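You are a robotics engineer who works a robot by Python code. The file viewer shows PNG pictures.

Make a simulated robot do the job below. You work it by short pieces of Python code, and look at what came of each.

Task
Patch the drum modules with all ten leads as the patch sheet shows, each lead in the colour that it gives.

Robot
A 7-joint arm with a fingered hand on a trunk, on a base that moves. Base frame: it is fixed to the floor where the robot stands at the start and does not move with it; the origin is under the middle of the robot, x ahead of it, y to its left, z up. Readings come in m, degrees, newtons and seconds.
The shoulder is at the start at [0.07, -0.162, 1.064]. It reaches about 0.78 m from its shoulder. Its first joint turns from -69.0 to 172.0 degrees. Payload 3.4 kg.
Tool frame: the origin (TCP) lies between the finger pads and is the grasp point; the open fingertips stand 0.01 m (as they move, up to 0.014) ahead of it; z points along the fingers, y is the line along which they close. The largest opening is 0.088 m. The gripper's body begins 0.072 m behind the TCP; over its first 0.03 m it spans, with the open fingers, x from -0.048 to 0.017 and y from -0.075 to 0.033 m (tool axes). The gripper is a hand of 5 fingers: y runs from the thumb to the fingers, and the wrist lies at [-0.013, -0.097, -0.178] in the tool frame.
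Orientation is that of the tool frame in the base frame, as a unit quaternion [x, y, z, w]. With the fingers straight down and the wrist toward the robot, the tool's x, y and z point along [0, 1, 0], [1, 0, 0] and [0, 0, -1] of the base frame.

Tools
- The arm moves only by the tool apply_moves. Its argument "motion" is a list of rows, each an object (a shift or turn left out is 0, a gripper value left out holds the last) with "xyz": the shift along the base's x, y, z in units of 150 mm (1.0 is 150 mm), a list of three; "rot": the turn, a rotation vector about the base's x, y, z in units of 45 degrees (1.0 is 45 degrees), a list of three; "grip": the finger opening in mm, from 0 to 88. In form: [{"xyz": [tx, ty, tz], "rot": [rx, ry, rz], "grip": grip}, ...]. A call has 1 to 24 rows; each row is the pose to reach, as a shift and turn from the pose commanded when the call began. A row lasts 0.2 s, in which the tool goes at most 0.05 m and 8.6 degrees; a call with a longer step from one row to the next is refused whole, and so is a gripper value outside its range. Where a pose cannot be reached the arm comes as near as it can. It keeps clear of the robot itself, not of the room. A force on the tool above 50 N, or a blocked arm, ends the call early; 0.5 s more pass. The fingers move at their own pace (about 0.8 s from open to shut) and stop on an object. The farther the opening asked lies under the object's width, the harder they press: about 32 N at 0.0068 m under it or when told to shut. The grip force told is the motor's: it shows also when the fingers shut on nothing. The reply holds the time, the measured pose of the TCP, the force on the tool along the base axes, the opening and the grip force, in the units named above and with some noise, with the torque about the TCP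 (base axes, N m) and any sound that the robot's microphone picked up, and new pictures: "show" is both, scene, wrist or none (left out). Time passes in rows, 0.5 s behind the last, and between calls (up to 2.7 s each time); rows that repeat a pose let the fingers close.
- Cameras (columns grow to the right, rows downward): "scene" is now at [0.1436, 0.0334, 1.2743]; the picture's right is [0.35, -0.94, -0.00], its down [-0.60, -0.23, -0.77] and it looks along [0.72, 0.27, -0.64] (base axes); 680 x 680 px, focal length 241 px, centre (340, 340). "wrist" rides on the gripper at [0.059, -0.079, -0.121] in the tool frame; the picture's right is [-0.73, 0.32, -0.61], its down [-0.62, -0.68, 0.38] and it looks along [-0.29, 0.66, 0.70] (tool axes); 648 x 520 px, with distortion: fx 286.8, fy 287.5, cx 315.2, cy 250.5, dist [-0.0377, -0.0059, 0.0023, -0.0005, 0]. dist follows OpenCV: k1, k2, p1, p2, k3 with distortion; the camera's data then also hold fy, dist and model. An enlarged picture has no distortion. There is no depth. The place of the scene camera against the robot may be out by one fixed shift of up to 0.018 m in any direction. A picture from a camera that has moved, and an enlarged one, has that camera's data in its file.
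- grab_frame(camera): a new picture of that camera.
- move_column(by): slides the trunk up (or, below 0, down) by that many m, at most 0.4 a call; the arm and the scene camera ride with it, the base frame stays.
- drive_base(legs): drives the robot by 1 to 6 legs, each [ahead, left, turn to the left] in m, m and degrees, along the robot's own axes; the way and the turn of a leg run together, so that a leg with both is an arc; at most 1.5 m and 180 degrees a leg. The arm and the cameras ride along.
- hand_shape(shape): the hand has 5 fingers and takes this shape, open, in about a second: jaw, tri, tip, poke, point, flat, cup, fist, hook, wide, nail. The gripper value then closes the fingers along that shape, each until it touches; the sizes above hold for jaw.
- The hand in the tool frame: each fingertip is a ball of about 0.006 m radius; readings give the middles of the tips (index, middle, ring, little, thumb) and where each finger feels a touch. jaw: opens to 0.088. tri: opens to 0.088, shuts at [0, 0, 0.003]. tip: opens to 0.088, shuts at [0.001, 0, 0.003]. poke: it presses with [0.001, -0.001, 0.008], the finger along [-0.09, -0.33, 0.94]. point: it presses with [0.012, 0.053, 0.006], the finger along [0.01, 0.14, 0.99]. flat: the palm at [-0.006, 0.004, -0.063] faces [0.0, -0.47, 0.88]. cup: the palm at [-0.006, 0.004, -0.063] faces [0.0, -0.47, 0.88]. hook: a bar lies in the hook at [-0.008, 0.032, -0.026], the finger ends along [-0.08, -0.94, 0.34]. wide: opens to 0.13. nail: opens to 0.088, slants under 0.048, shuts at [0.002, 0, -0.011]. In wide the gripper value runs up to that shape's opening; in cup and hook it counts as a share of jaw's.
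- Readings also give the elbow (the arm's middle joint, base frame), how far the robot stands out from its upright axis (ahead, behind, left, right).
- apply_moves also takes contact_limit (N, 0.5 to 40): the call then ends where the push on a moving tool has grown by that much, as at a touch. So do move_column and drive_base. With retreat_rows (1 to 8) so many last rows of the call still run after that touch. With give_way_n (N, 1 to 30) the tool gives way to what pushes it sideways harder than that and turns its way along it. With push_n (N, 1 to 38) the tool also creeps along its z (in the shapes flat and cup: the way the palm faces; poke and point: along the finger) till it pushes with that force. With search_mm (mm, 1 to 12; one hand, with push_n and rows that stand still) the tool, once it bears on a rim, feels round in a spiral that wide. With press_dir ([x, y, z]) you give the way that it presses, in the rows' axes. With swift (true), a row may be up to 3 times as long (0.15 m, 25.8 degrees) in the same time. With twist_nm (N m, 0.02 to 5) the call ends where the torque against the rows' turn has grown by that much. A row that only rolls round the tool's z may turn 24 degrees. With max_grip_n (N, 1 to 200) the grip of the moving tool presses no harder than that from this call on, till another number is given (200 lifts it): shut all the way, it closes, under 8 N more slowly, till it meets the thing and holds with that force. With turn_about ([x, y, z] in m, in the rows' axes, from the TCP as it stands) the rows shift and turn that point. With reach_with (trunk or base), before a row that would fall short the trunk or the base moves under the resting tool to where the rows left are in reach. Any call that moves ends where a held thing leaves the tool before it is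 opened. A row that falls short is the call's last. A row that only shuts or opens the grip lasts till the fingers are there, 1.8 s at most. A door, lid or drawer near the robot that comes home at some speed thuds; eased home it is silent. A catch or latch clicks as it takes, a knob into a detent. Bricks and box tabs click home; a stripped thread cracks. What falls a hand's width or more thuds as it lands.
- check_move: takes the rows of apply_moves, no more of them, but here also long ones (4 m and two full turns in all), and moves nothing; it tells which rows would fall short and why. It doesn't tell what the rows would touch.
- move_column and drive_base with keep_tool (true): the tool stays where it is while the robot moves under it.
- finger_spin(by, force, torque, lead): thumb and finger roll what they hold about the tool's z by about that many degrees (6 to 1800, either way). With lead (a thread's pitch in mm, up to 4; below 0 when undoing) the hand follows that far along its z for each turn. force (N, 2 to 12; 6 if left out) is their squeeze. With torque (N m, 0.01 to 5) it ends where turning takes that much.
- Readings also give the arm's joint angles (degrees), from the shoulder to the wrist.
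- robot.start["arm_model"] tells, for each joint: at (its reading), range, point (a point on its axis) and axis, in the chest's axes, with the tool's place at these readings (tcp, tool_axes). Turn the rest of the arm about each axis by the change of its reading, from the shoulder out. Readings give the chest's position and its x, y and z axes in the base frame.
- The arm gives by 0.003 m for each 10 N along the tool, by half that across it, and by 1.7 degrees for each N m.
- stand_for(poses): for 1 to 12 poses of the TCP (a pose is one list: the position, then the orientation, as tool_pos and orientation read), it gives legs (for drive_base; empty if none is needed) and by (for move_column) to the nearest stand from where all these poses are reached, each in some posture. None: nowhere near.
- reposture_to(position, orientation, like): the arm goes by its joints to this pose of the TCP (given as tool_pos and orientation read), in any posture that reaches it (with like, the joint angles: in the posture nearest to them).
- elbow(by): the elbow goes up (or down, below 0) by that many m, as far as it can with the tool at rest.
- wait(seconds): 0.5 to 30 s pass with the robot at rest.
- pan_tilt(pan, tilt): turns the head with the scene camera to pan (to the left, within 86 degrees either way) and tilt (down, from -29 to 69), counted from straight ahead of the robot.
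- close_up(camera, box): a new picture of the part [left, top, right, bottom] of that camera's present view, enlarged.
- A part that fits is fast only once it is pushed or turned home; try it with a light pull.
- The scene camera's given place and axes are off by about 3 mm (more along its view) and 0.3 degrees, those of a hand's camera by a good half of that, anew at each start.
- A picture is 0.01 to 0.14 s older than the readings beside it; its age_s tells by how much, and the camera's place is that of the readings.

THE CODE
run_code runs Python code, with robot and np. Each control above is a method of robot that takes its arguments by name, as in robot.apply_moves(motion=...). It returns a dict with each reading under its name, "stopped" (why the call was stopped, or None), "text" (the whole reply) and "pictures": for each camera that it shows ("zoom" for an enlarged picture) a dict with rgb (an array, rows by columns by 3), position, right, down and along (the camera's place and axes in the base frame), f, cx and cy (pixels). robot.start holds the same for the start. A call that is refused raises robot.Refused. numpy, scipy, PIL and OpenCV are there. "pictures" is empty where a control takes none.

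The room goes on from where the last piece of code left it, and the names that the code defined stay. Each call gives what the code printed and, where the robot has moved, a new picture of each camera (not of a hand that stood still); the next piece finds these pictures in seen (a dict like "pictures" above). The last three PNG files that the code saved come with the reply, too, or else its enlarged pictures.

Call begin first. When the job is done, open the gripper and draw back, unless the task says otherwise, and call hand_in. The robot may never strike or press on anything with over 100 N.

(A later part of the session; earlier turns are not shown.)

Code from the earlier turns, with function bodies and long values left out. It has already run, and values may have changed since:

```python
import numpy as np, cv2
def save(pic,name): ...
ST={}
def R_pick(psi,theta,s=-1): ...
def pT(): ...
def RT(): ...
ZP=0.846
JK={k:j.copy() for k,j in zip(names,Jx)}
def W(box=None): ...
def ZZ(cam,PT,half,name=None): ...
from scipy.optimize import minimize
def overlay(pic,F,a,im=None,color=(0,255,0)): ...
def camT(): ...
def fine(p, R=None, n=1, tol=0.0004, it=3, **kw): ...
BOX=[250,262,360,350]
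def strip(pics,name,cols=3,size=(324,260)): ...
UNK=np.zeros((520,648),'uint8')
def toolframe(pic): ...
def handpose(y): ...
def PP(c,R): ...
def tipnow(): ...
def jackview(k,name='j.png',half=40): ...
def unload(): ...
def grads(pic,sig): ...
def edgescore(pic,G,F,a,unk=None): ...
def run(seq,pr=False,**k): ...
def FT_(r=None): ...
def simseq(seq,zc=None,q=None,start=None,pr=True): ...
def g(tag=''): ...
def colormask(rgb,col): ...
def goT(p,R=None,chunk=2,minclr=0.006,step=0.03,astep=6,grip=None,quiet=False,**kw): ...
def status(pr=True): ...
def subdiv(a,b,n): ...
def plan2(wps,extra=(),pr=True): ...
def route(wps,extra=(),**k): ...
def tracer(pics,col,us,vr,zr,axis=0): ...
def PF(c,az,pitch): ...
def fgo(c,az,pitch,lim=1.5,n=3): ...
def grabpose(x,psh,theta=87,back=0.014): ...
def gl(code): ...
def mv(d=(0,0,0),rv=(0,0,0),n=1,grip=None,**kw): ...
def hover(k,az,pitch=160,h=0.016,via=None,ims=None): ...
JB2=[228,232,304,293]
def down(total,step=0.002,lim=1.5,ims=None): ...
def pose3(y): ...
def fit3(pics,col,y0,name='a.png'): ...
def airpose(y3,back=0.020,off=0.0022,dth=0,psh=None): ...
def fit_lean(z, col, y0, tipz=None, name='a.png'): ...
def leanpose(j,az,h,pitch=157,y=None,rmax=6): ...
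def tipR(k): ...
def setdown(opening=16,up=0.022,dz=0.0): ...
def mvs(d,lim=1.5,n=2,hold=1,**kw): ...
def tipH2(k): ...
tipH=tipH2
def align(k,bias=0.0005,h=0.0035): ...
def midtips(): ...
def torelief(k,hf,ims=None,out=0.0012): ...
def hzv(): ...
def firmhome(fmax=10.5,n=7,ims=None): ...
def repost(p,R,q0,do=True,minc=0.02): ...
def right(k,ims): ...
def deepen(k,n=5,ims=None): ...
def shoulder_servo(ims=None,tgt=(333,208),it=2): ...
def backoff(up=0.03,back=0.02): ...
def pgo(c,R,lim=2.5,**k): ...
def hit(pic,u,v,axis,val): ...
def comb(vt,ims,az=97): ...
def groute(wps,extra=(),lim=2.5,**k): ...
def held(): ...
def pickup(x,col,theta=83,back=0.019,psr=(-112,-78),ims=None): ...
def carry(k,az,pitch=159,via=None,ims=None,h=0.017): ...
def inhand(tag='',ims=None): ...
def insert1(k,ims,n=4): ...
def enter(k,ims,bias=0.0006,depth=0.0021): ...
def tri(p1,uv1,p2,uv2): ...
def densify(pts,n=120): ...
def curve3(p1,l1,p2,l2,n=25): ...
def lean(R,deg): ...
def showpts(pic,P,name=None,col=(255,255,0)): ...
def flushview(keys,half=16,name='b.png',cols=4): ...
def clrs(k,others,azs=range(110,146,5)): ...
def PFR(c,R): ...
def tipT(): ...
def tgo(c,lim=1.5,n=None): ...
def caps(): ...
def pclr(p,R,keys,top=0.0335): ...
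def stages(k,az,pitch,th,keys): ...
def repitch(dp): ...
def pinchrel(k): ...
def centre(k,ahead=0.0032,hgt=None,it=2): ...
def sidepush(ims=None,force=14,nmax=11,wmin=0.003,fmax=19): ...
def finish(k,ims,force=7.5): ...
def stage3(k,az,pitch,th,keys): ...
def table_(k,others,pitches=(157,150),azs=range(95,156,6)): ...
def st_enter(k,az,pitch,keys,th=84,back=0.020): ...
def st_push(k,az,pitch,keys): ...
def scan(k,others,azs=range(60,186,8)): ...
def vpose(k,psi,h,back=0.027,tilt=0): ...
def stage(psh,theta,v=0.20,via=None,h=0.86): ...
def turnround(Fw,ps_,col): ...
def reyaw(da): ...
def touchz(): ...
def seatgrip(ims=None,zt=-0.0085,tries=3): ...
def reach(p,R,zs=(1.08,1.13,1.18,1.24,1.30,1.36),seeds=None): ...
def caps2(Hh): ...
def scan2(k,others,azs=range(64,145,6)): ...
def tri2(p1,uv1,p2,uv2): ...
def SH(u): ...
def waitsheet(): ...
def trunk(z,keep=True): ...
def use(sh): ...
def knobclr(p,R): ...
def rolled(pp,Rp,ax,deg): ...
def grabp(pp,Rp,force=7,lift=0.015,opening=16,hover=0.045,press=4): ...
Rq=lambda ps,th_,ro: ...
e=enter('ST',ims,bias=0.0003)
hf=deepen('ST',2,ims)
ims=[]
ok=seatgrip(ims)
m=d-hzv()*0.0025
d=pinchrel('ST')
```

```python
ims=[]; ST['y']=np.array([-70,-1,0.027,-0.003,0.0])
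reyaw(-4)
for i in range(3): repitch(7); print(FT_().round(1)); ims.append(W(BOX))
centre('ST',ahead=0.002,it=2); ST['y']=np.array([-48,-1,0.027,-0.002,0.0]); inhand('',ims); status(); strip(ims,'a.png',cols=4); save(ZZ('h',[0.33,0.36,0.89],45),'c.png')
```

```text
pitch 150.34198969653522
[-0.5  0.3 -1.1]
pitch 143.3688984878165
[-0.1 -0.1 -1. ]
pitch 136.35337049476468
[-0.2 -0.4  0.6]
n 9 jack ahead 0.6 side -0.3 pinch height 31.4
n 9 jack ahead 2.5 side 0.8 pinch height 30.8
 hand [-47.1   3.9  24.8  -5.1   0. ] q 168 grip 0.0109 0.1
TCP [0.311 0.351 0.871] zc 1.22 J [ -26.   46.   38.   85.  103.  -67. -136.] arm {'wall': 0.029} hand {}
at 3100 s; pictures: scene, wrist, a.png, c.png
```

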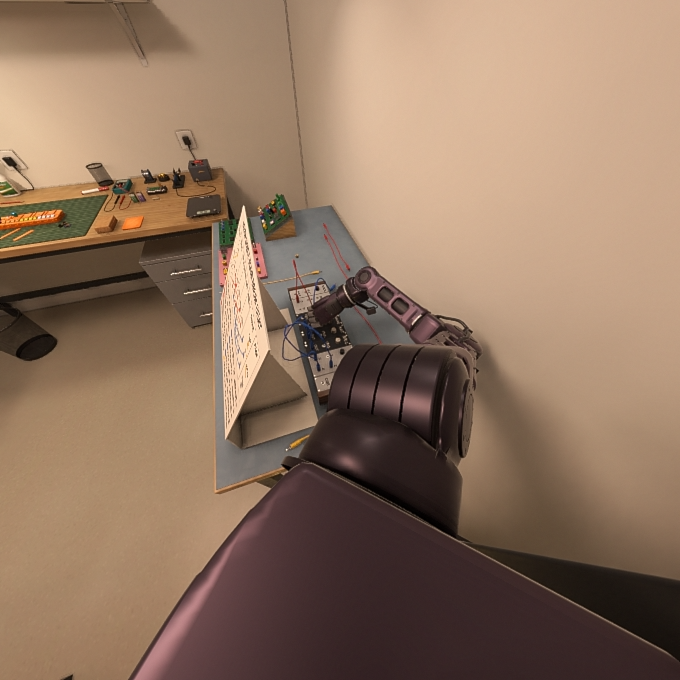

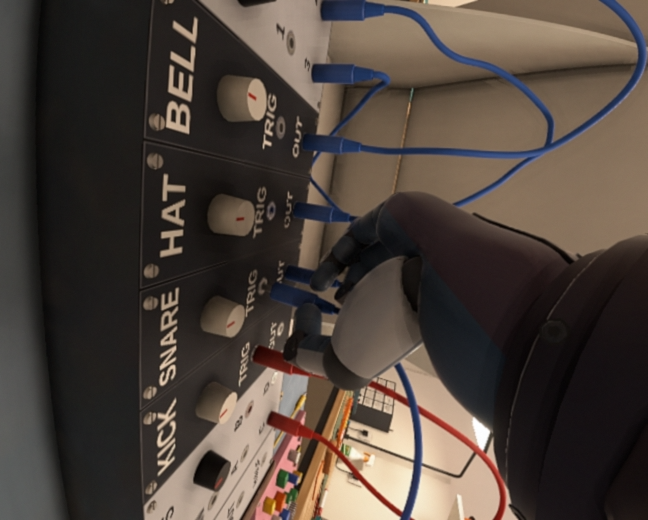

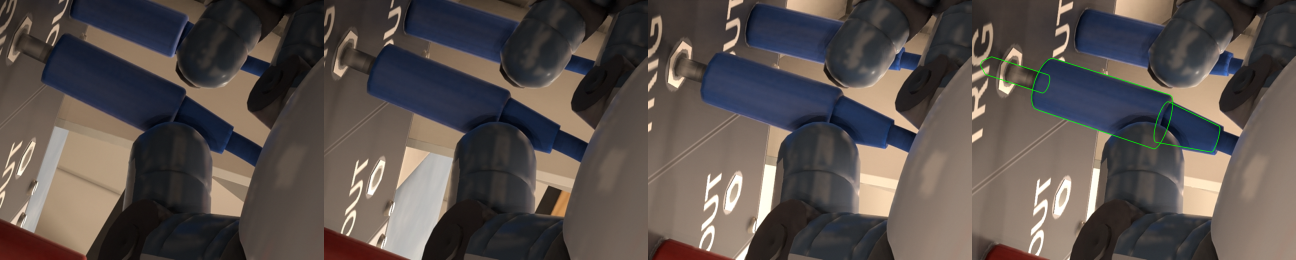

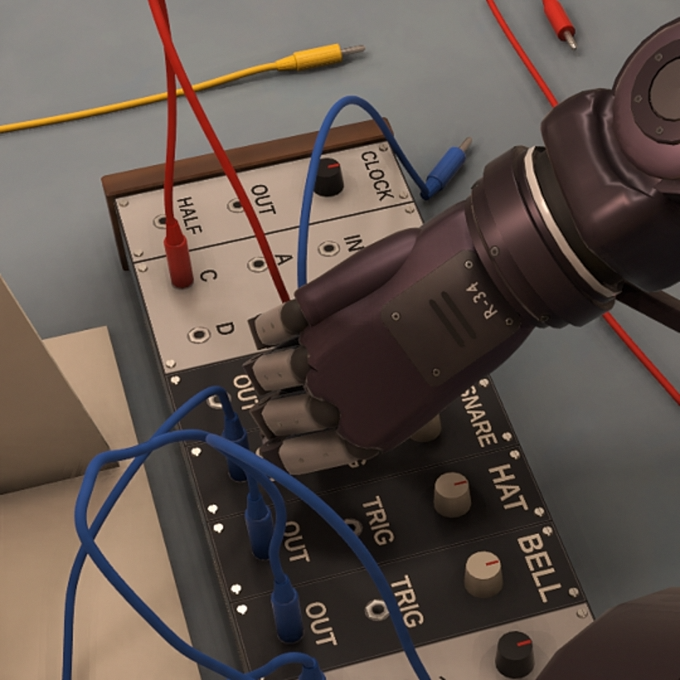

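```python
ims=[]; r=mv([0,0,0.004]+hzv()*0.001,n=2); pinchrel('ST'); ims.append(W(BOX))
r=mv(grip=0,n=6,max_grip_n=4); g('shut'); print(FT_()); ims.append(W(BOX)); ST['y']=np.array([-47,0,0.028,-0.002,-0.0012]); inhand('',ims); pinchrel('ST'); strip(ims,'a.png',cols=3,size=(432,347))
```

```text
n 9 jack ahead 1.5 side -0.5 pinch height 34.4
shut w 3.7 N 4.1 Fz 1.2 tips [  2.8   6.9 -10.2] [  2.2  -9.7 -11.2] t [ 4.   3.2 -5.4] [ 2.9 -5.6 -5.9]
[-0.3379 -0.3686  1.2   ]
 hand [-50.    2.5  28.6  -4.5  -0.9] q 138 grip 0.0037 4.1
n 9 jack ahead 1.5 side 0.6 pinch height 34.7
at 3102 s; pictures: scene, wrist, a.png
```

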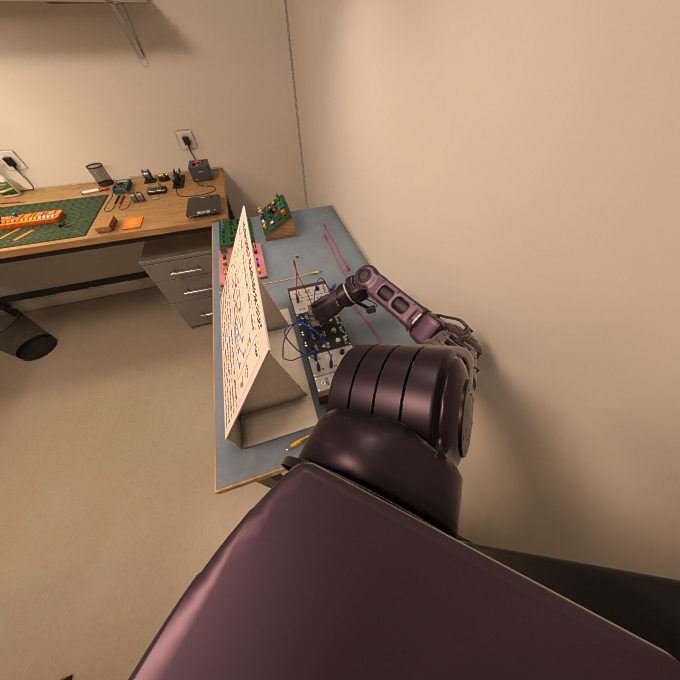

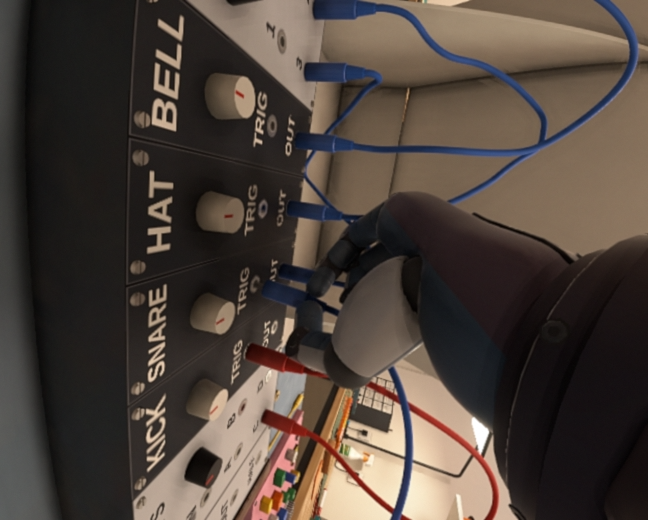

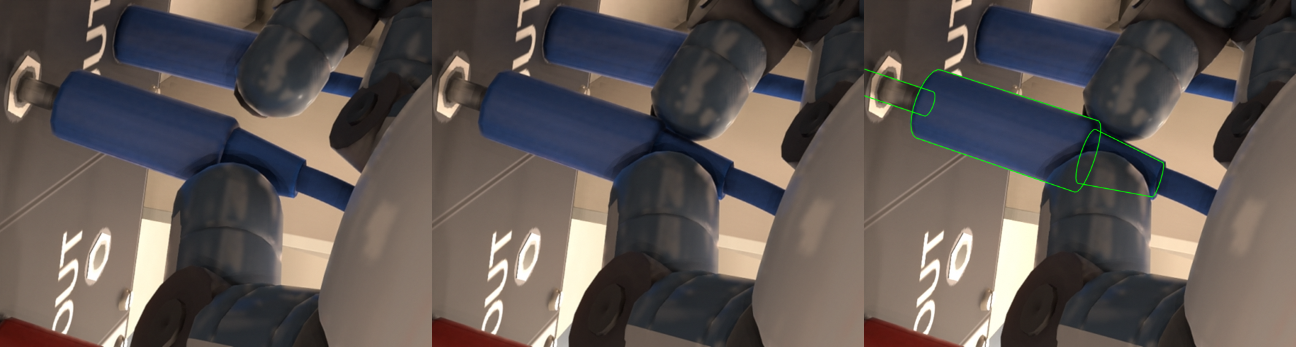

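```python
ims=[]; r=mv(grip=10.5,n=3,max_grip_n=5); r=mv(hzv()*0.003+[0,0,0.0005],n=2); ims.append(W(BOX))
r=mv(grip=0,n=6,max_grip_n=4); g('shut'); r=mv(grip=0,n=5,max_grip_n=7.5); g('firm'); print(FT_()); ims.append(W(BOX)); ST['y']=np.array([-50,0,0.028,-0.002,-0.0012]); inhand('',ims); pinchrel('ST'); strip(ims,'a.png',cols=3,size=(432,347))
```

```text
shut w 3.3 N 4.0 Fz 0.8 tips [ 3.   7.3 -9.9] [  2.2  -9.1 -12.2] t [ 5.7  3.7 -6.5] [  2.9  -3.7 -10.5]
firm w 3.2 N 7.5 Fz 1.4 tips [ 3.   7.3 -9.9] [  2.2  -9.1 -12.2] t [ 5.3  3.9 -6.6] [  3.2  -3.3 -10.6]
[-0.4779  0.2482  1.4   ]
 hand [-49.1   1.6  28.8  -0.3  -0.1] q 137 grip 0.0032 7.5
n 9 jack ahead -1.7 side 0.4 pinch height 34.8
at 3110 s; pictures: scene, wrist, a.png
```

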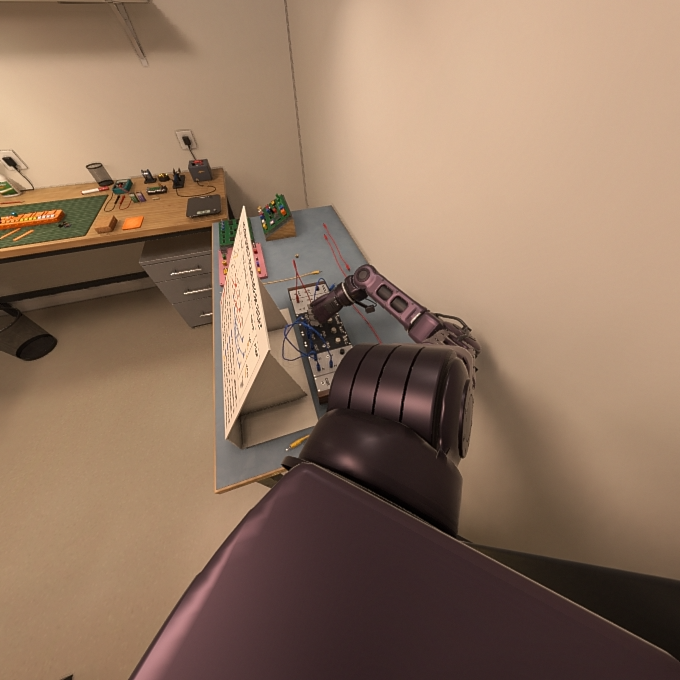

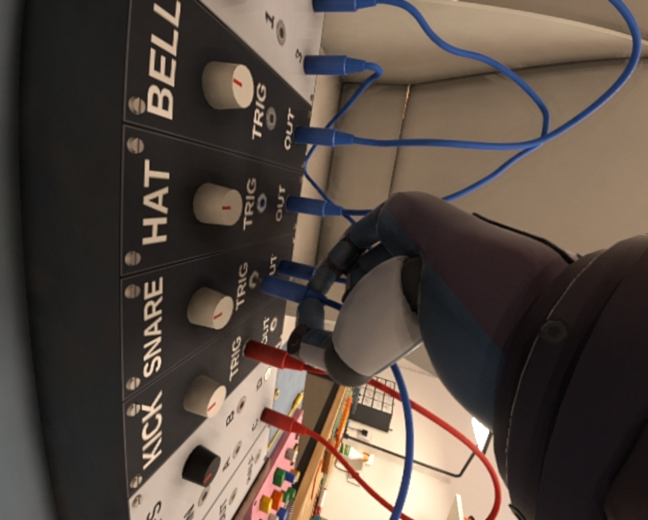

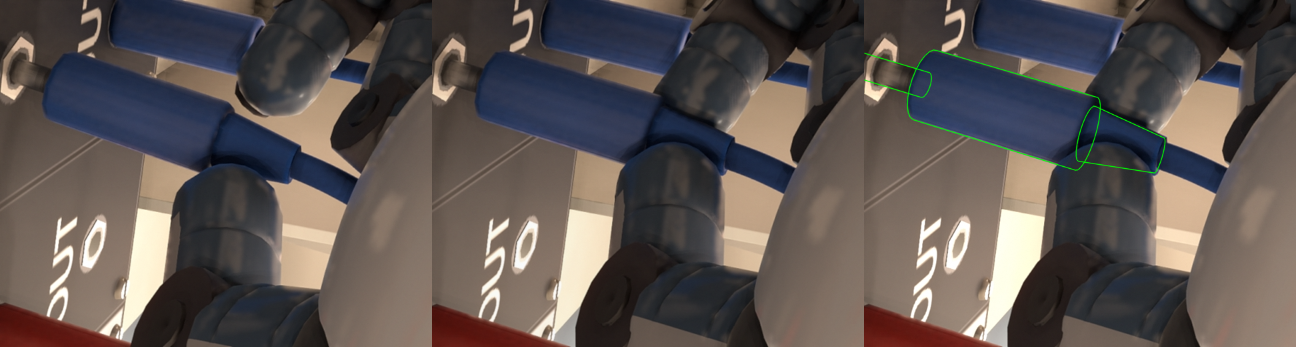

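```python
ims=[]; e,dv,side,ax=tipH('ST')
for i in range(4):
    r=mv([0,0,0.003],n=2); print(FT_().round(1),r['grip_width'],end=' | ')
    if r['grip_width']<0.001: break
print(); g(''); inhand('',ims); e,dv,side,ax=tipH('ST'); jackview('ST',half=34); strip(ims+[W()],'a.png',cols=2,size=(648,520))
```

```text
tip [-0.5  0.1 -7.1] depth 0.5 side 0.0 n 9 reg [ 2.7 -0.2 -0.3] axis [ 1.1 -2.6] camz 71
[-0.2  0.4 -3. ] 0.0026 | [-0.5  0.1 -0.1] 0.0024 | [-0.5 -0.7  0.1] 0.0024 | [ 0.1  0.2 -0.2] 0.0024 | 
 w 2.4 N 7.4 Fz -0.2 tips [  3.4   5.7 -11.5] [  1.7  -7.5 -11.8] t [  3.8   3.  -11.4] [  2.7  -3.6 -11.1]
 hand [-52.3  -0.2  28.9   1.1  -0.4] q 138 grip 0.0024 7.4
tip [ 2.9 -1.7  5.6] depth -3.3 side 0.6 n 9 reg [ 0.7 -0.4 -0.5] axis [ 4.5 -4.2] camz 83
at 3114 s; pictures: scene, wrist, j.png, a.png
```

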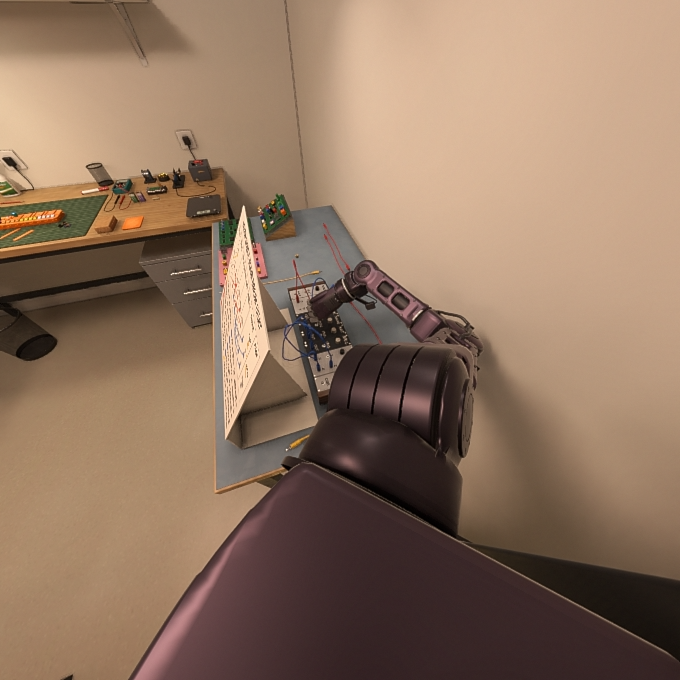

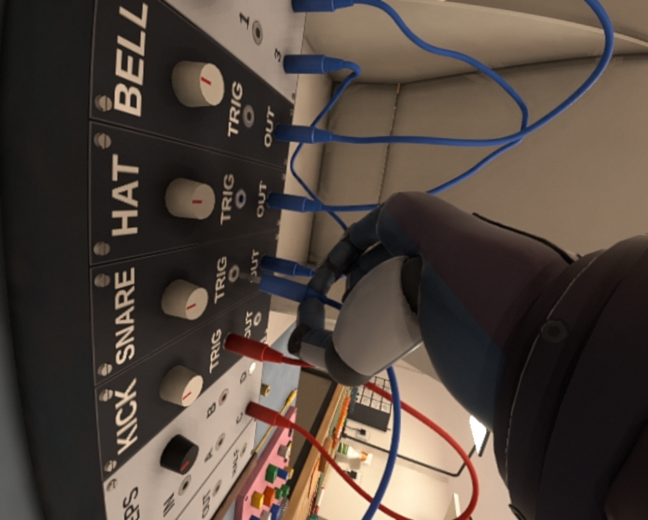

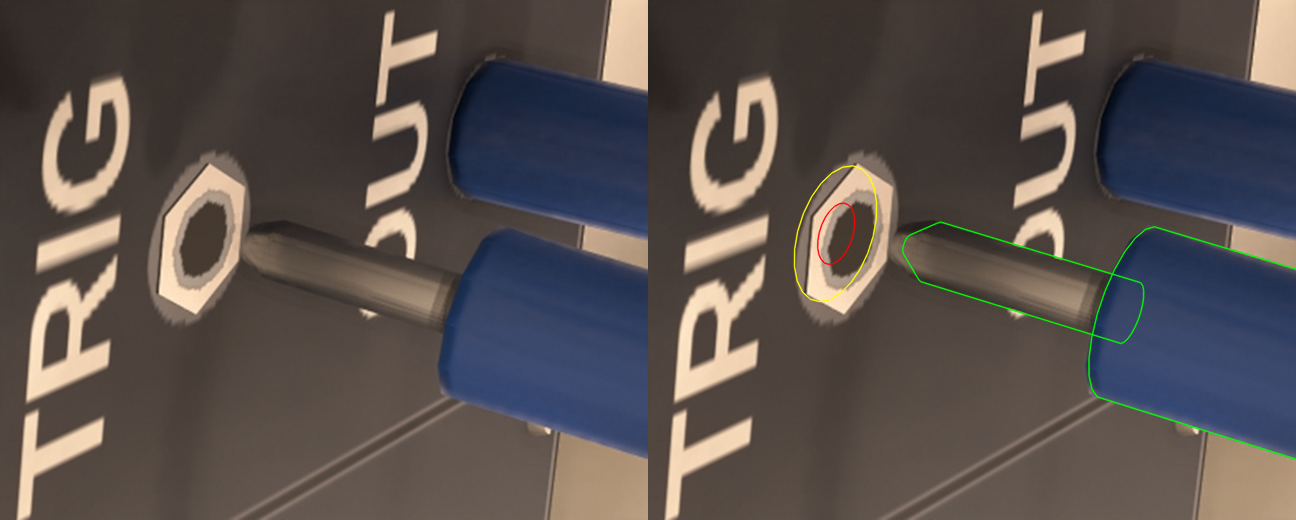

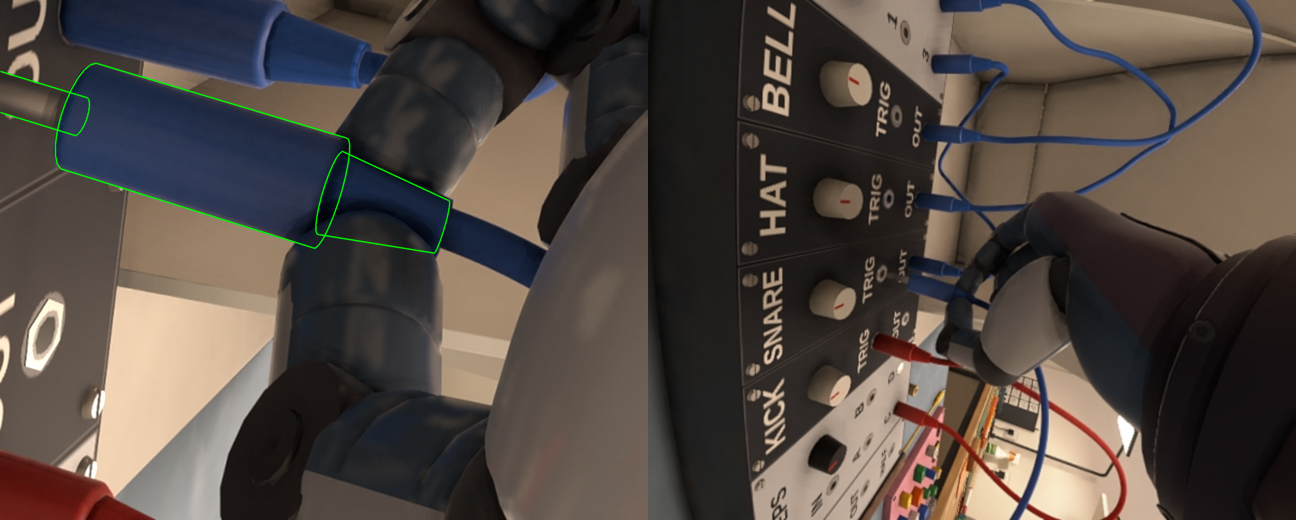

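```python
print(BOX,JB2)
_inhand0=inhand
def inhand2(tag='',ims=None,half=30):
    y=_inhand0(tag,None).copy(); z1=W(BOX); tp,aw=tipnow(); z2=ZZ('w',tp-aw*0.012,half+10)
    Ti,Tt=np.array(ST['r']['fingertips'][0]),np.array(ST['r']['fingertips'][4]); L=(Ti-Tt)/np.linalg.norm(Ti-Tt); M_=(Ti+Tt)/2
    m=colormask(z1['rgb'],ST['col']); U_=((UNK>0)&(cv2.morphologyEx(m,cv2.MORPH_CLOSE,np.ones((21,21),'uint8'))<0.7))
    S=np.array([2,1.5,0.0005,0.0005,0.0004]); best=None
    for sg in (3.0,1.6):
        G1,G2=grads(z1,sg),grads(z2,sg); f1,f2=toolframe(z1),toolframe(z2)
        def se(yy):
            F,a=handpose(yy); c=F+a*((M_-F)@a)-M_
            return -edgescore(z1,G1,f1[0]+f1[1].apply(F),f1[1].apply(a),U_)-edgescore(z2,G2,f2[0]+f2[1].apply(F),f2[1].apply(a))+2*((np.degrees(a@L)/8)**2+((c@L)/0.0005)**2)
        starts=[y,y+[3,-2,0,0,0],y+[-3,2,0,0,0]] if best is None else [best[1]]; best=None
        for y0 in starts:
            o=minimize(lambda d:se(y0+d*S),np.zeros(5),method='Nelder-Mead',options=dict(initial_simplex=np.vstack([np.zeros(5),0.7*np.eye(5)]),xatol=0.04,fatol=0.05,maxfev=350))
            if best is None or o.fun<best[0]: best=(o.fun,y0+o.x*S)
    ST['y']=best[1]; print('   refined',(best[1]*[1,1,1000,1000,1000]).round(1),round(-best[0]))
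    if ims is not None:
        F,a=handpose(best[1]); ims.append(overlay(z2,f2[0]+f2[1].apply(F),f2[1].apply(a)))
    return best[1]
ims=[]; inhand2('',ims); tipH('ST'); strip(ims,'a.png',cols=1,size=(648,520))
for az in (72,76,80,84):
    p_,R_=leanpose(JK['KO'],az,-0.0135,138); p1,R1=leanpose(JK['KO'],az,-0.002,138)
    print(az,{k:round(v*1000) for k,v in pclr(p_,R_,['KT','SO','HO','BO']).items()},{k:round(v*1000) for k,v in pclr(p1,R1,['KT','SO']).items()},round(knobclr(p_,R_),3),reach(p_,R_,zs=(1.22,1.29),seeds=[ST['r']['joint angles']]))
```

```text
[250, 262, 360, 350] [228, 232, 304, 293]
 hand [-52.5  -0.3  28.9   1.   -0.4] q 139 grip 0.0024 7.4
   refined [-56.4  -2.9  28.9   0.2   0.1] 263
tip [ 5.3 -2.7  6. ] depth -5.9 side 0.6 n 9 reg [ 0.7 -0.4 -0.5] axis [ 9. -6.] camz 83
72 {'KT': 0, 'SO': 11, 'HO': 34, 'BO': 32} {'KT': 4, 'SO': 20} 0.026 [(1.22, 0.066, 103, -43), (1.29, 0.099, 90, -33)]
76 {'KT': -1, 'SO': 13, 'HO': 36, 'BO': 40} {'KT': 3, 'SO': 22} 0.021 [(1.22, 0.074, 102, -41), (1.29, 0.103, 89, -31)]
80 {'KT': -2, 'SO': 15, 'HO': 35, 'BO': 47} {'KT': 2, 'SO': 23} 0.017 [(1.22, 0.071, 100, -39), (1.29, 0.094, 87, -29)]
84 {'KT': -3, 'SO': 17, 'HO': 34, 'BO': 55} {'KT': 2, 'SO': 25} 0.015 [(1.22, 0.058, 99, -36), (1.29, 0.085, 85, -29)]
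at 3114 s; pictures: a.png
```

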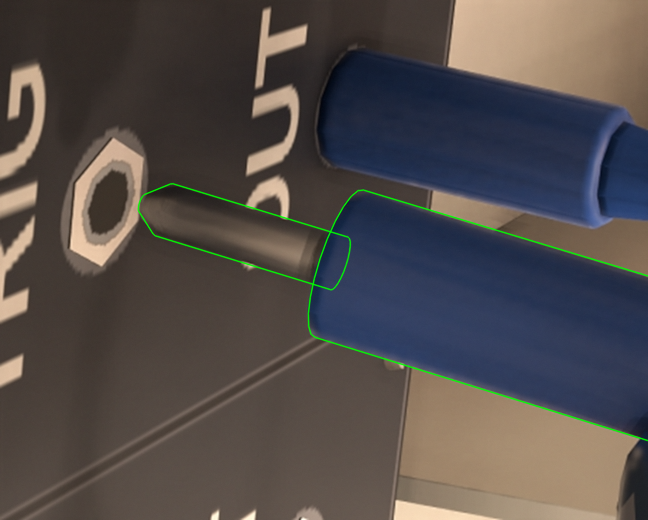

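```python
import inspect
status()
print(ST)
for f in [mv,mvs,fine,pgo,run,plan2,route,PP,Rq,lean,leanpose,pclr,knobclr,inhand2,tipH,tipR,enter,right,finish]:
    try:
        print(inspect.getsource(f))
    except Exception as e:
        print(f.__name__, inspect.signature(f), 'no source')
```

```text
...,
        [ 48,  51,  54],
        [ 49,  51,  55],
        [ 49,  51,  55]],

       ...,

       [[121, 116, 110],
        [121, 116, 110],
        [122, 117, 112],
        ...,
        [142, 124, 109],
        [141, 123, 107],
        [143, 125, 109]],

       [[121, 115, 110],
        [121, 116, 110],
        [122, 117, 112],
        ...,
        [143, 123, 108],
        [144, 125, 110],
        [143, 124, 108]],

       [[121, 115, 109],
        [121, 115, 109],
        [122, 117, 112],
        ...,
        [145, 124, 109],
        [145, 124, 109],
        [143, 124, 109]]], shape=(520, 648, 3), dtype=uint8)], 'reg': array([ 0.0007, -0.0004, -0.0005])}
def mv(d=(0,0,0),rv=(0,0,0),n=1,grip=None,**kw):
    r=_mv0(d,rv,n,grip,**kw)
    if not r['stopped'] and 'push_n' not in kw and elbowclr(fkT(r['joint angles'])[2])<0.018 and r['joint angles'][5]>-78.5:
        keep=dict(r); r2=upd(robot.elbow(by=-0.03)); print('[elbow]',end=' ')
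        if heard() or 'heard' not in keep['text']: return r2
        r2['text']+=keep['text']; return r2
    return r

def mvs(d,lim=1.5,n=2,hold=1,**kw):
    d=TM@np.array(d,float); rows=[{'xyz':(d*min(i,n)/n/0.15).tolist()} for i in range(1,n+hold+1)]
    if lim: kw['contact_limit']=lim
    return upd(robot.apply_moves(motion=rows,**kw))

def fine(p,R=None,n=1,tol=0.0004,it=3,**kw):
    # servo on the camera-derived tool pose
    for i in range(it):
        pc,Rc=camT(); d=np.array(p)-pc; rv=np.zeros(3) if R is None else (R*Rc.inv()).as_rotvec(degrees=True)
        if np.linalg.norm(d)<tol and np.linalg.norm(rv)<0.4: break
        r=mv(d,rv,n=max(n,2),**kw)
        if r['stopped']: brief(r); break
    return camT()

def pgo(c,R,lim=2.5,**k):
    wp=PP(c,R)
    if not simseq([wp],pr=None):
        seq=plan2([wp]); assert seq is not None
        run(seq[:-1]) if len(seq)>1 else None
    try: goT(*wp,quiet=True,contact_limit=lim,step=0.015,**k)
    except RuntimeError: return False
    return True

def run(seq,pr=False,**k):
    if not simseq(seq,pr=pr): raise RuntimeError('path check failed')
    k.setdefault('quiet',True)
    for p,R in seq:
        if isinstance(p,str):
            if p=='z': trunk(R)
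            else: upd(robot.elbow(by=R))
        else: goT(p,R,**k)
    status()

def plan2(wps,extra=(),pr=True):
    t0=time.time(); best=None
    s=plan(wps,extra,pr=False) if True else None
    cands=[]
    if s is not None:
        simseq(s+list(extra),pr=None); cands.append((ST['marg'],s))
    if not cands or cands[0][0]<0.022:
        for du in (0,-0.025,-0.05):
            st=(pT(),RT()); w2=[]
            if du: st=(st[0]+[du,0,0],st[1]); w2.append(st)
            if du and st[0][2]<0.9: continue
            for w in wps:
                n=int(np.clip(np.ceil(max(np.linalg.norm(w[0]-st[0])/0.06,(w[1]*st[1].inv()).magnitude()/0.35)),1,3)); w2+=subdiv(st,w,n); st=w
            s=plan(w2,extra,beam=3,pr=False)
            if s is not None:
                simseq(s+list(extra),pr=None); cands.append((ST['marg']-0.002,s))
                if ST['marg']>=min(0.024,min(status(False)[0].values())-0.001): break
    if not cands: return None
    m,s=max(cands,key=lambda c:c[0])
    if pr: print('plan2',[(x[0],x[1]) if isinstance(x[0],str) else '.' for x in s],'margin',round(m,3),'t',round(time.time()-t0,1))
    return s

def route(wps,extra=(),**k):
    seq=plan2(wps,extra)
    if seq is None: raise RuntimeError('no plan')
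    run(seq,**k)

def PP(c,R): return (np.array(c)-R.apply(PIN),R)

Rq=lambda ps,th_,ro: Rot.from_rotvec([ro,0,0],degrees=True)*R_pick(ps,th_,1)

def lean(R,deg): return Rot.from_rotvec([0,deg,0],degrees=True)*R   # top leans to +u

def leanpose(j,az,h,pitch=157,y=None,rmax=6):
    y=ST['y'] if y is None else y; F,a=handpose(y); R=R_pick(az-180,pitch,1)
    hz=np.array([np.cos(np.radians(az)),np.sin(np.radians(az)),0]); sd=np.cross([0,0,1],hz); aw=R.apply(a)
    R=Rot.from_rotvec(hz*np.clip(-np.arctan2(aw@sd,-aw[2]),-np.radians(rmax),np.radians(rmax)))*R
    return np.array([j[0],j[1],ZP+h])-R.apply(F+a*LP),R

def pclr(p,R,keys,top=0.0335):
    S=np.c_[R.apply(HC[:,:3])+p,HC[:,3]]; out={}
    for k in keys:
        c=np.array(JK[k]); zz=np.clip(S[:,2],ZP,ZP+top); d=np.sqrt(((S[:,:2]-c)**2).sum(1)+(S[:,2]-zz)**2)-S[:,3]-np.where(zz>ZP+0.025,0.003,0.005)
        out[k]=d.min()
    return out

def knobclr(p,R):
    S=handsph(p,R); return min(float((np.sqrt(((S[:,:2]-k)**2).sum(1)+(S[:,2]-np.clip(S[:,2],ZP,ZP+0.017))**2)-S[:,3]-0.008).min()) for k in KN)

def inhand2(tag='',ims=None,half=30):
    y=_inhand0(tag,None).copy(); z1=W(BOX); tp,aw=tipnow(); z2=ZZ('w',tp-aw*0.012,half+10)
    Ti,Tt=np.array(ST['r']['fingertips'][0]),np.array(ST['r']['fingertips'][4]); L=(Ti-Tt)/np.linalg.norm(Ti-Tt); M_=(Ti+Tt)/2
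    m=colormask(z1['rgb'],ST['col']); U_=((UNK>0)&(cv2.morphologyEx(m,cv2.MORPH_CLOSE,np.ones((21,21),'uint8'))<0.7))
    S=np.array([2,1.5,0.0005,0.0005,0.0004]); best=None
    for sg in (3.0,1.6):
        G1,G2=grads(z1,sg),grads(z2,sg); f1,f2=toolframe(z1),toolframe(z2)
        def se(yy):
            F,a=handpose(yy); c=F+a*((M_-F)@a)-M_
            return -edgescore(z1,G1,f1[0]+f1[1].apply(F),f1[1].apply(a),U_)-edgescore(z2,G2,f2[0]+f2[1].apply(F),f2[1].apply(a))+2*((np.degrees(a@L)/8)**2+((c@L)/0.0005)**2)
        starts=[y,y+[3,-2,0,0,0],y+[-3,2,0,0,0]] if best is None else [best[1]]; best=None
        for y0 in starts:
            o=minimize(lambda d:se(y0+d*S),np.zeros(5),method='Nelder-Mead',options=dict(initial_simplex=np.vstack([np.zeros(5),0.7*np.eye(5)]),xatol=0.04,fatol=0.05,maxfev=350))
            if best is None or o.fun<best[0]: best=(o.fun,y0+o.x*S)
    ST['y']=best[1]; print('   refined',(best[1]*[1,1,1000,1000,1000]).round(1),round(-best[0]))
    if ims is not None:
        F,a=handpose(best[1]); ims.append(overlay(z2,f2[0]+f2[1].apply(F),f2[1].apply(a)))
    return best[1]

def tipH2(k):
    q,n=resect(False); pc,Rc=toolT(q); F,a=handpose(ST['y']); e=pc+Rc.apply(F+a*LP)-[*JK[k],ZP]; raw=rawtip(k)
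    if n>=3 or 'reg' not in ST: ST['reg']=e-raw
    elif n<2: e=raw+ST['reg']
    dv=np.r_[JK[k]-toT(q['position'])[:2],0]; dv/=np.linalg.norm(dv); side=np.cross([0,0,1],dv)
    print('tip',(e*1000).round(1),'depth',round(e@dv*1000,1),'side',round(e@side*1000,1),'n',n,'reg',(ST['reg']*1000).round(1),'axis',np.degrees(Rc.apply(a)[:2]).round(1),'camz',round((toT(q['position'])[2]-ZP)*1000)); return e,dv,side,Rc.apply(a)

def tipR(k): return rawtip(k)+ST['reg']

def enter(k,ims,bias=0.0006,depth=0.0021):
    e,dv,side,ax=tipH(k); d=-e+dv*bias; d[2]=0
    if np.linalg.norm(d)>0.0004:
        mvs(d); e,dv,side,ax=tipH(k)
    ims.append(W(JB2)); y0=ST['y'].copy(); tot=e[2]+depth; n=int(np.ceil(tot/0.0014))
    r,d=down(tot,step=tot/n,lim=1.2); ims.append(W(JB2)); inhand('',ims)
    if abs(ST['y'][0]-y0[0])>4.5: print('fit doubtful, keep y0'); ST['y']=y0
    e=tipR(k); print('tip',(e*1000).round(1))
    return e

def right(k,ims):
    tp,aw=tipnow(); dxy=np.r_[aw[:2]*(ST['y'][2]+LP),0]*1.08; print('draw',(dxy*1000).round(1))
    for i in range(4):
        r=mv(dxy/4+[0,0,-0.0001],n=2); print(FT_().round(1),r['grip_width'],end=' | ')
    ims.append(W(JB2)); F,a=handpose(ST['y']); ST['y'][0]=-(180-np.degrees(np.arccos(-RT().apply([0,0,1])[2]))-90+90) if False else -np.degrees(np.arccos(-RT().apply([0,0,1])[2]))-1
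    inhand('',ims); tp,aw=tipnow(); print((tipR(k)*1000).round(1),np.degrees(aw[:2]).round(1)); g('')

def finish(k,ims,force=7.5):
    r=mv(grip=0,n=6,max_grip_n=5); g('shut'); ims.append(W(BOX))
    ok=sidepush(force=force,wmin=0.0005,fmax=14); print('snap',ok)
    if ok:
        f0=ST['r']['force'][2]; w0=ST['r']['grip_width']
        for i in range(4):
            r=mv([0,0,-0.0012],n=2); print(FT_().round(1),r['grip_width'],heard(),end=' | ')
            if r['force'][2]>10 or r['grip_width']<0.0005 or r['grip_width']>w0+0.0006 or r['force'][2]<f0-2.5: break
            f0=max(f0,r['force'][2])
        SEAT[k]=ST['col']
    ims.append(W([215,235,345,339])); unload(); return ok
at 3114 s; pictures: none, as the robot has not moved
```

```python
status(); g('')
print(list(ST.keys()))
print(ST['y'], pT(), RT().as_quat())
```

```text
TCP [0.308 0.356 0.888] zc 1.22 J [ -26.   47.   39.   87.  103.  -68. -133.] arm {'wall': 0.027} hand {}
 w 2.4 N 7.4 Fz -0.2 tips [  3.4   5.7 -11.5] [  1.7  -7.5 -11.8] t [  3.8   3.  -11.4] [  2.7  -3.6 -11.1]
['r', 'p', 'R', 'qsim', 'y', 'col', 'off', 'back', 'cands', 'q', 'bad', 'xv', 'tipv', 'av', 'marg', 'ims', 'reg']
[-56.4427  -2.8682   0.0289   0.0002   0.0001] [0.3077 0.3556 0.8883] [ 0.8184 -0.4188 -0.3451 -0.1892]
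at 3114 s; pictures: none, as the robot has not moved
```

```python
w=W(); save(w,'w.png')
h=ZZ('h',[0.32,0.38,ZP+0.03],70); save(h,'h.png')
print(JK)
print(np.degrees(np.arctan2(*hzv()[[1,0]])))
```

```text
{'HALF': array([0.2809, 0.4986]), 'COUT': array([0.3147, 0.499 ]), 'IN': array([0.347 , 0.4593]), 'A': array([0.315 , 0.4591]), 'C': array([0.2812, 0.4588]), 'B': array([0.3152, 0.4253]), 'D': array([0.2815, 0.4249]), 'KT': array([0.3156, 0.3869]), 'KO': array([0.2818, 0.3866]), 'ST': array([0.3159, 0.3462]), 'SO': array([0.2821, 0.3459]), 'HT': array([0.3163, 0.3053]), 'HO': array([0.2825, 0.305 ]), 'BT': array([0.3167, 0.2646]), 'BO': array([0.2829, 0.2642]), '1': array([0.317 , 0.2264]), '3': array([0.2832, 0.2261]), '2': array([0.3173, 0.1925]), '4': array([0.2835, 0.1923]), 'MO': array([0.3492, 0.1927]), 'MAIN': array([0.3177, 0.1528]), 'CUE': array([0.2839, 0.1526])}
124.16672529039336
at 3114 s; pictures: w.png, h.png
```

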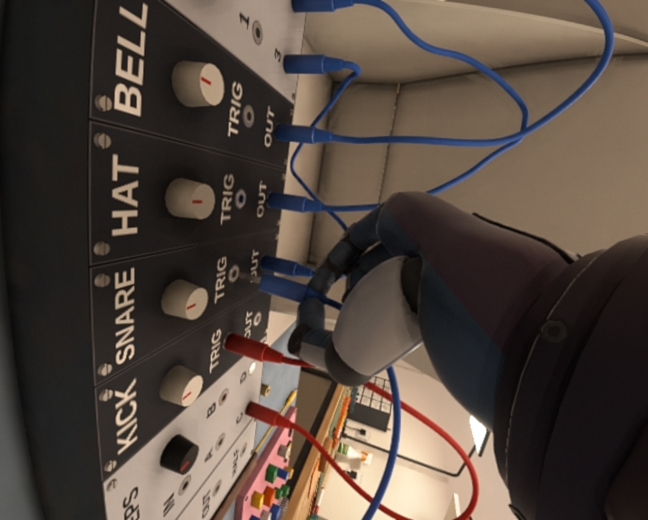

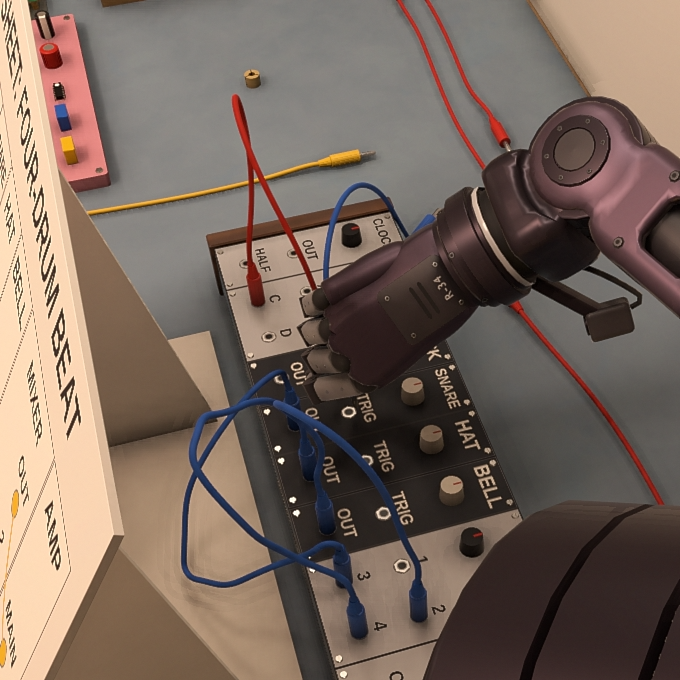

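```python
j=JK['KO']
for az in (64,70,76,82):
    for pitch in (134,138,142):
        out=[]
        for h in (0.004,-0.003,-0.0136):
            p,R=leanpose(j,az,h,pitch)
            c=pclr(p,R,['KT','SO','HO','C'])
            out.append({k:round(v*1000) for k,v in c.items()})
        print(az,pitch,out,round(knobclr(p,R)*1000))
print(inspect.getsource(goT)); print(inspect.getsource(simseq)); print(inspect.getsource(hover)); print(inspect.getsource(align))
```

```text
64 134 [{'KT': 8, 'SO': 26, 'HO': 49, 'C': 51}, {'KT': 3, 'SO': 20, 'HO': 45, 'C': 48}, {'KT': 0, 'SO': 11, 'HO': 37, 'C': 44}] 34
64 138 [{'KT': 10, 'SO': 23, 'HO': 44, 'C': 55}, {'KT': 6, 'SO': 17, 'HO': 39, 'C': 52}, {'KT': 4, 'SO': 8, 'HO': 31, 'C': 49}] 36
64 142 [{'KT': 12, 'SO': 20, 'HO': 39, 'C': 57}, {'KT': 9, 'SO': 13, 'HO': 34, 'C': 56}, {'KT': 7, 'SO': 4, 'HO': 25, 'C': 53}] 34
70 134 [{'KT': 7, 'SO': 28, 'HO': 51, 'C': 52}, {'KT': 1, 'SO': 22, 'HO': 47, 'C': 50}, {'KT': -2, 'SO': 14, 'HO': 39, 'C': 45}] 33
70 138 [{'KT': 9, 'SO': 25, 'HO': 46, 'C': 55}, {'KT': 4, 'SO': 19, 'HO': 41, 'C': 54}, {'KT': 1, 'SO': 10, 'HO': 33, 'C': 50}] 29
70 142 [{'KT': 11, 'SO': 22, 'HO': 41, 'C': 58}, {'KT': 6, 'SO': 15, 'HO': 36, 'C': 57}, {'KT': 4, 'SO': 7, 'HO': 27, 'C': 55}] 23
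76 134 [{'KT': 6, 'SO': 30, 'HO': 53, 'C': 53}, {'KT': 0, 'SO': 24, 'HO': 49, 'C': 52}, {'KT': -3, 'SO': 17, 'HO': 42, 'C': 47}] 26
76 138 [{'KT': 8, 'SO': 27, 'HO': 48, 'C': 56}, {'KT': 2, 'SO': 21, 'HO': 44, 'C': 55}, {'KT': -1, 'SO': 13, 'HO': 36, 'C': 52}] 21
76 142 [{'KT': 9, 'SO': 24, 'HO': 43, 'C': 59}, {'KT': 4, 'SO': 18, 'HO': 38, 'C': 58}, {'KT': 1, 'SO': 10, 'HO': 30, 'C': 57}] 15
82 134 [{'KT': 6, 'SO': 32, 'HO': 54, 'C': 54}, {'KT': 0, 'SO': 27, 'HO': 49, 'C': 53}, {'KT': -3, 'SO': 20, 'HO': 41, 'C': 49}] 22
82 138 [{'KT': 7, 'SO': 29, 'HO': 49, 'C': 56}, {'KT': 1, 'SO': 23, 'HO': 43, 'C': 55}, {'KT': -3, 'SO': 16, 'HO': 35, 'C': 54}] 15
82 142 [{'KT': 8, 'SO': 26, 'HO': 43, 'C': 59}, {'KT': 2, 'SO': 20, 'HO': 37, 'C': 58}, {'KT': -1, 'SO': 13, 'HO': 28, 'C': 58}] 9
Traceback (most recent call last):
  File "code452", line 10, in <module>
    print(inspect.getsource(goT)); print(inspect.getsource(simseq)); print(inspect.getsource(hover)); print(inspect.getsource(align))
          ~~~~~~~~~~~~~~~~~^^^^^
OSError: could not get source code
at 3114 s; pictures: none, as the robot has not moved
```

```python
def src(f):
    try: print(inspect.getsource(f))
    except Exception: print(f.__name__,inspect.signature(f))
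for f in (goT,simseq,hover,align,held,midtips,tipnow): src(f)
p0,R0=camT(); c0=midtips(); print(c0,p0)
def at(c,R):  # tool pose with the present pinch point at c
    T_=np.array(ST['r']['fingertips']); return (np.array(c)-R.apply((T_[0]+T_[4])/2),R)
pf,Rf=leanpose(JK['KO'],70,0.012,139)
T_=np.array(ST['r']['fingertips']); cf=pf+Rf.apply((T_[0]+T_[4])/2); print(cf)
wps=[at(c0+[0,0,0.010],R0), at([0.303,0.350,c0[2]+0.011],R_pick(105-180,138,1)), at([0.284,0.356,c0[2]+0.011],R_pick(82-180,139,1)), at([cf[0]-0.003,cf[1]-0.008,c0[2]+0.008],Rf),(pf,Rf)]
for p,R in wps: print(p.round(3),{k:round(v*1000) for k,v in pclr(p,R,['KT','SO','HO','C']).items()})
print(simseq(wps,pr=True))
```

```text
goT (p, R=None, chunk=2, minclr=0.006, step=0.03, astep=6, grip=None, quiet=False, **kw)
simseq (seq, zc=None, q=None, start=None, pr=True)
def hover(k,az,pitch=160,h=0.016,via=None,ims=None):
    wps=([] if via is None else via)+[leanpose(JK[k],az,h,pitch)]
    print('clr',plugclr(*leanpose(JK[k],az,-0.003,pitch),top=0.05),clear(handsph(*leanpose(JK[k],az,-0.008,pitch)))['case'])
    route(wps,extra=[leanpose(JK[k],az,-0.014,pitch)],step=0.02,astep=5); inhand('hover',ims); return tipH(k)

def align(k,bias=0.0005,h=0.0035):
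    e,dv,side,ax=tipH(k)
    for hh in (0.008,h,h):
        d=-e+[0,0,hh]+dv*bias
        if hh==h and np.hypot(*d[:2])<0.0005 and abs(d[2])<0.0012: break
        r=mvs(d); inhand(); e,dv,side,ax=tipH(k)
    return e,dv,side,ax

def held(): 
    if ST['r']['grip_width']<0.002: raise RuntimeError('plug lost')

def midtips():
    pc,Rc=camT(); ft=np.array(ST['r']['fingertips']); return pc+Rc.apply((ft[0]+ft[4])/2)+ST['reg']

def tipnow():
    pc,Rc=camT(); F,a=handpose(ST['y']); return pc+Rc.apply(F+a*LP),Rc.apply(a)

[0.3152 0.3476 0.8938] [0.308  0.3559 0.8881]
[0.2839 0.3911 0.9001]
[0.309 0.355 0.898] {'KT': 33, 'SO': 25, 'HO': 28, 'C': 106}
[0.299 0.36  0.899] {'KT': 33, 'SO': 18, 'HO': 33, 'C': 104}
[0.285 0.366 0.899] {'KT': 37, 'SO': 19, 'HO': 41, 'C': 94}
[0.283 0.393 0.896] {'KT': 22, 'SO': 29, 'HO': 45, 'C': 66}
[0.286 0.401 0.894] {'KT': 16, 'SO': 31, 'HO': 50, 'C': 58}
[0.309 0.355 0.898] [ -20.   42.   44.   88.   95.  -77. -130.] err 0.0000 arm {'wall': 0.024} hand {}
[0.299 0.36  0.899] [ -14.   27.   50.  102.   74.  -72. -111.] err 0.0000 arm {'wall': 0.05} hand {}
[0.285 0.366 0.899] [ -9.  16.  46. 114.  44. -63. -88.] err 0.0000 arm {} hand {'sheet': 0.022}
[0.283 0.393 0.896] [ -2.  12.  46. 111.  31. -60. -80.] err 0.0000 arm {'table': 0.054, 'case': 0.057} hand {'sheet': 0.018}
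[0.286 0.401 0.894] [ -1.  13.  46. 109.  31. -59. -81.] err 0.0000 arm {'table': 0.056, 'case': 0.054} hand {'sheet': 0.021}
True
at 3114 s; pictures: none, as the robot has not moved
```

```python
wps=[at(c0+[0,0,0.010],R0), at([0.303,0.352,c0[2]+0.011],R_pick(105-180,138,1)), at([0.286,0.364,c0[2]+0.011],R_pick(82-180,139,1))]
ims=[]
try:
    for p,R in wps:
        goT(p,R,quiet=True,contact_limit=2.5,step=0.012,astep=5); print(FT_().round(1),ST['r']['grip_width']); ims.append(W())
except RuntimeError as e: print(e)
status(); g('')
ims.append(ZZ('h',[0.30,0.36,ZP+0.04],70)); strip(ims,'a.png',cols=2,size=(486,390))
```

```text
[-0.5 -0.1  0.2] 0.0024
[ 0.3 -0.1 -0.6] 0.0024
[ 0.3  0.2 -0.8] 0.0024
TCP [0.285 0.375 0.898] zc 1.22 J [-11.  19.  44. 112.  45. -61. -86.] arm {} hand {}
 w 2.4 N 7.4 Fz -0.8 tips [  3.4   5.7 -11.5] [  1.7  -7.5 -11.8] t [  4.3   3.3 -10.5] [  3.7  -4.3 -12.6]
at 3122 s; pictures: scene, wrist, a.png
```

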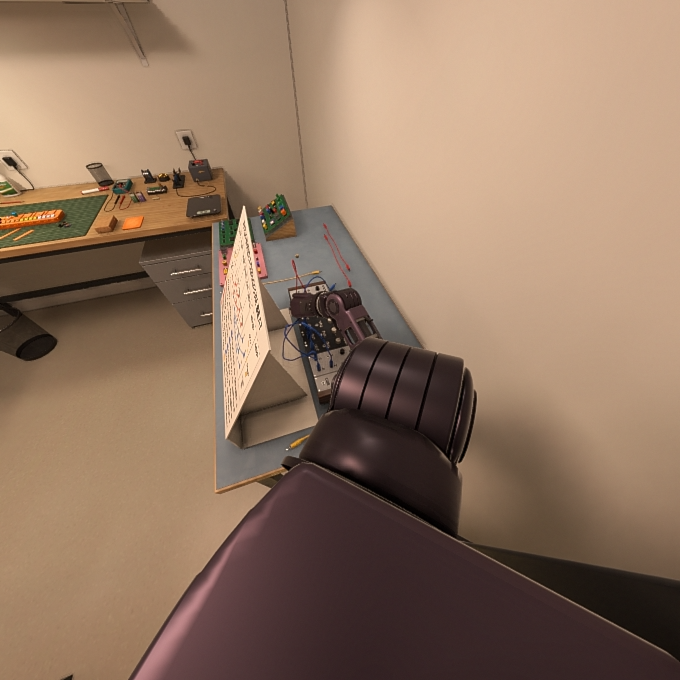

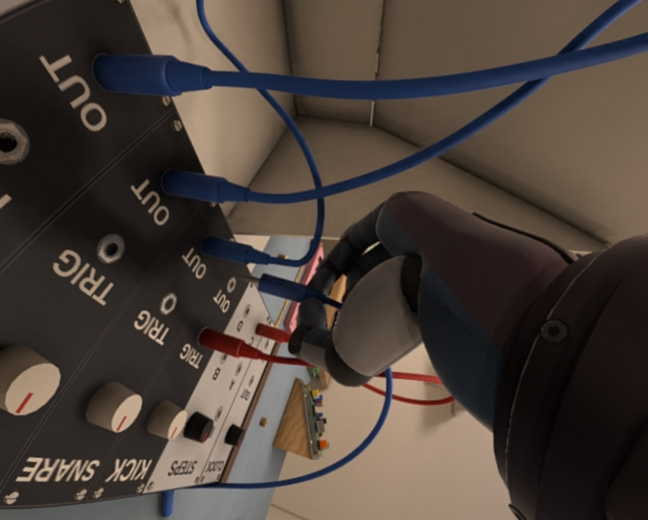

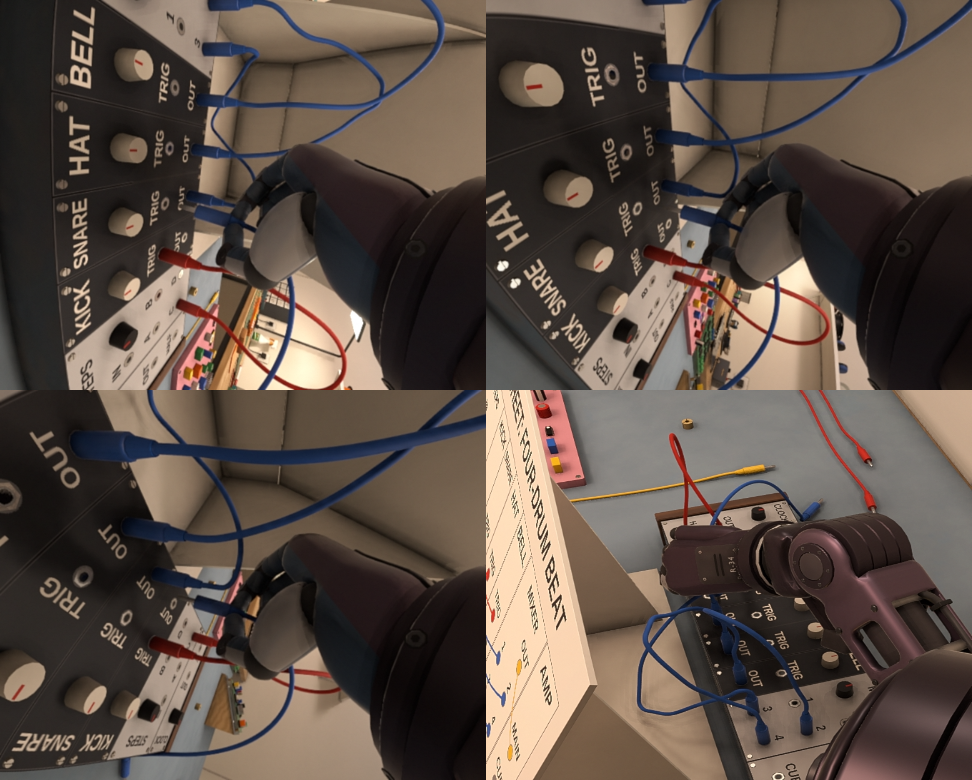

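```python
for az in (70,76,82):
    for h in (0.012,-0.0136):
        p,R=leanpose(JK['KO'],az,h,139); print(az,h,(p+R.apply([0.059,-0.079,-0.121])).round(3))
pc,Rc=camT(); print((pc+Rc.apply([0.059,-0.079,-0.121])).round(3))
ims=[]; inhand2('',ims); tipH('KO'); strip(ims,'a.png',cols=2,size=(486,390))
```

```text
70 0.012 [0.318 0.252 0.925]
70 -0.0136 [0.318 0.252 0.9  ]
76 0.012 [0.332 0.256 0.925]
76 -0.0136 [0.332 0.256 0.9  ]
82 0.012 [0.345 0.262 0.925]
82 -0.0136 [0.345 0.262 0.9  ]
[0.344 0.236 0.933]
 hand [-55.   -3.5  29.    1.4  -0.6] q 171 grip 0.0024 7.4
   refined [-55.3  -3.5  29.2   1.   -0.3] 324
tip [  5.5 -27.2  15.3] depth -27.1 side 5.6 n 6 reg [ 1.8 -1.2 -0.9] axis [ 2.5 -6.6] camz 86
at 3122 s; pictures: a.png
```

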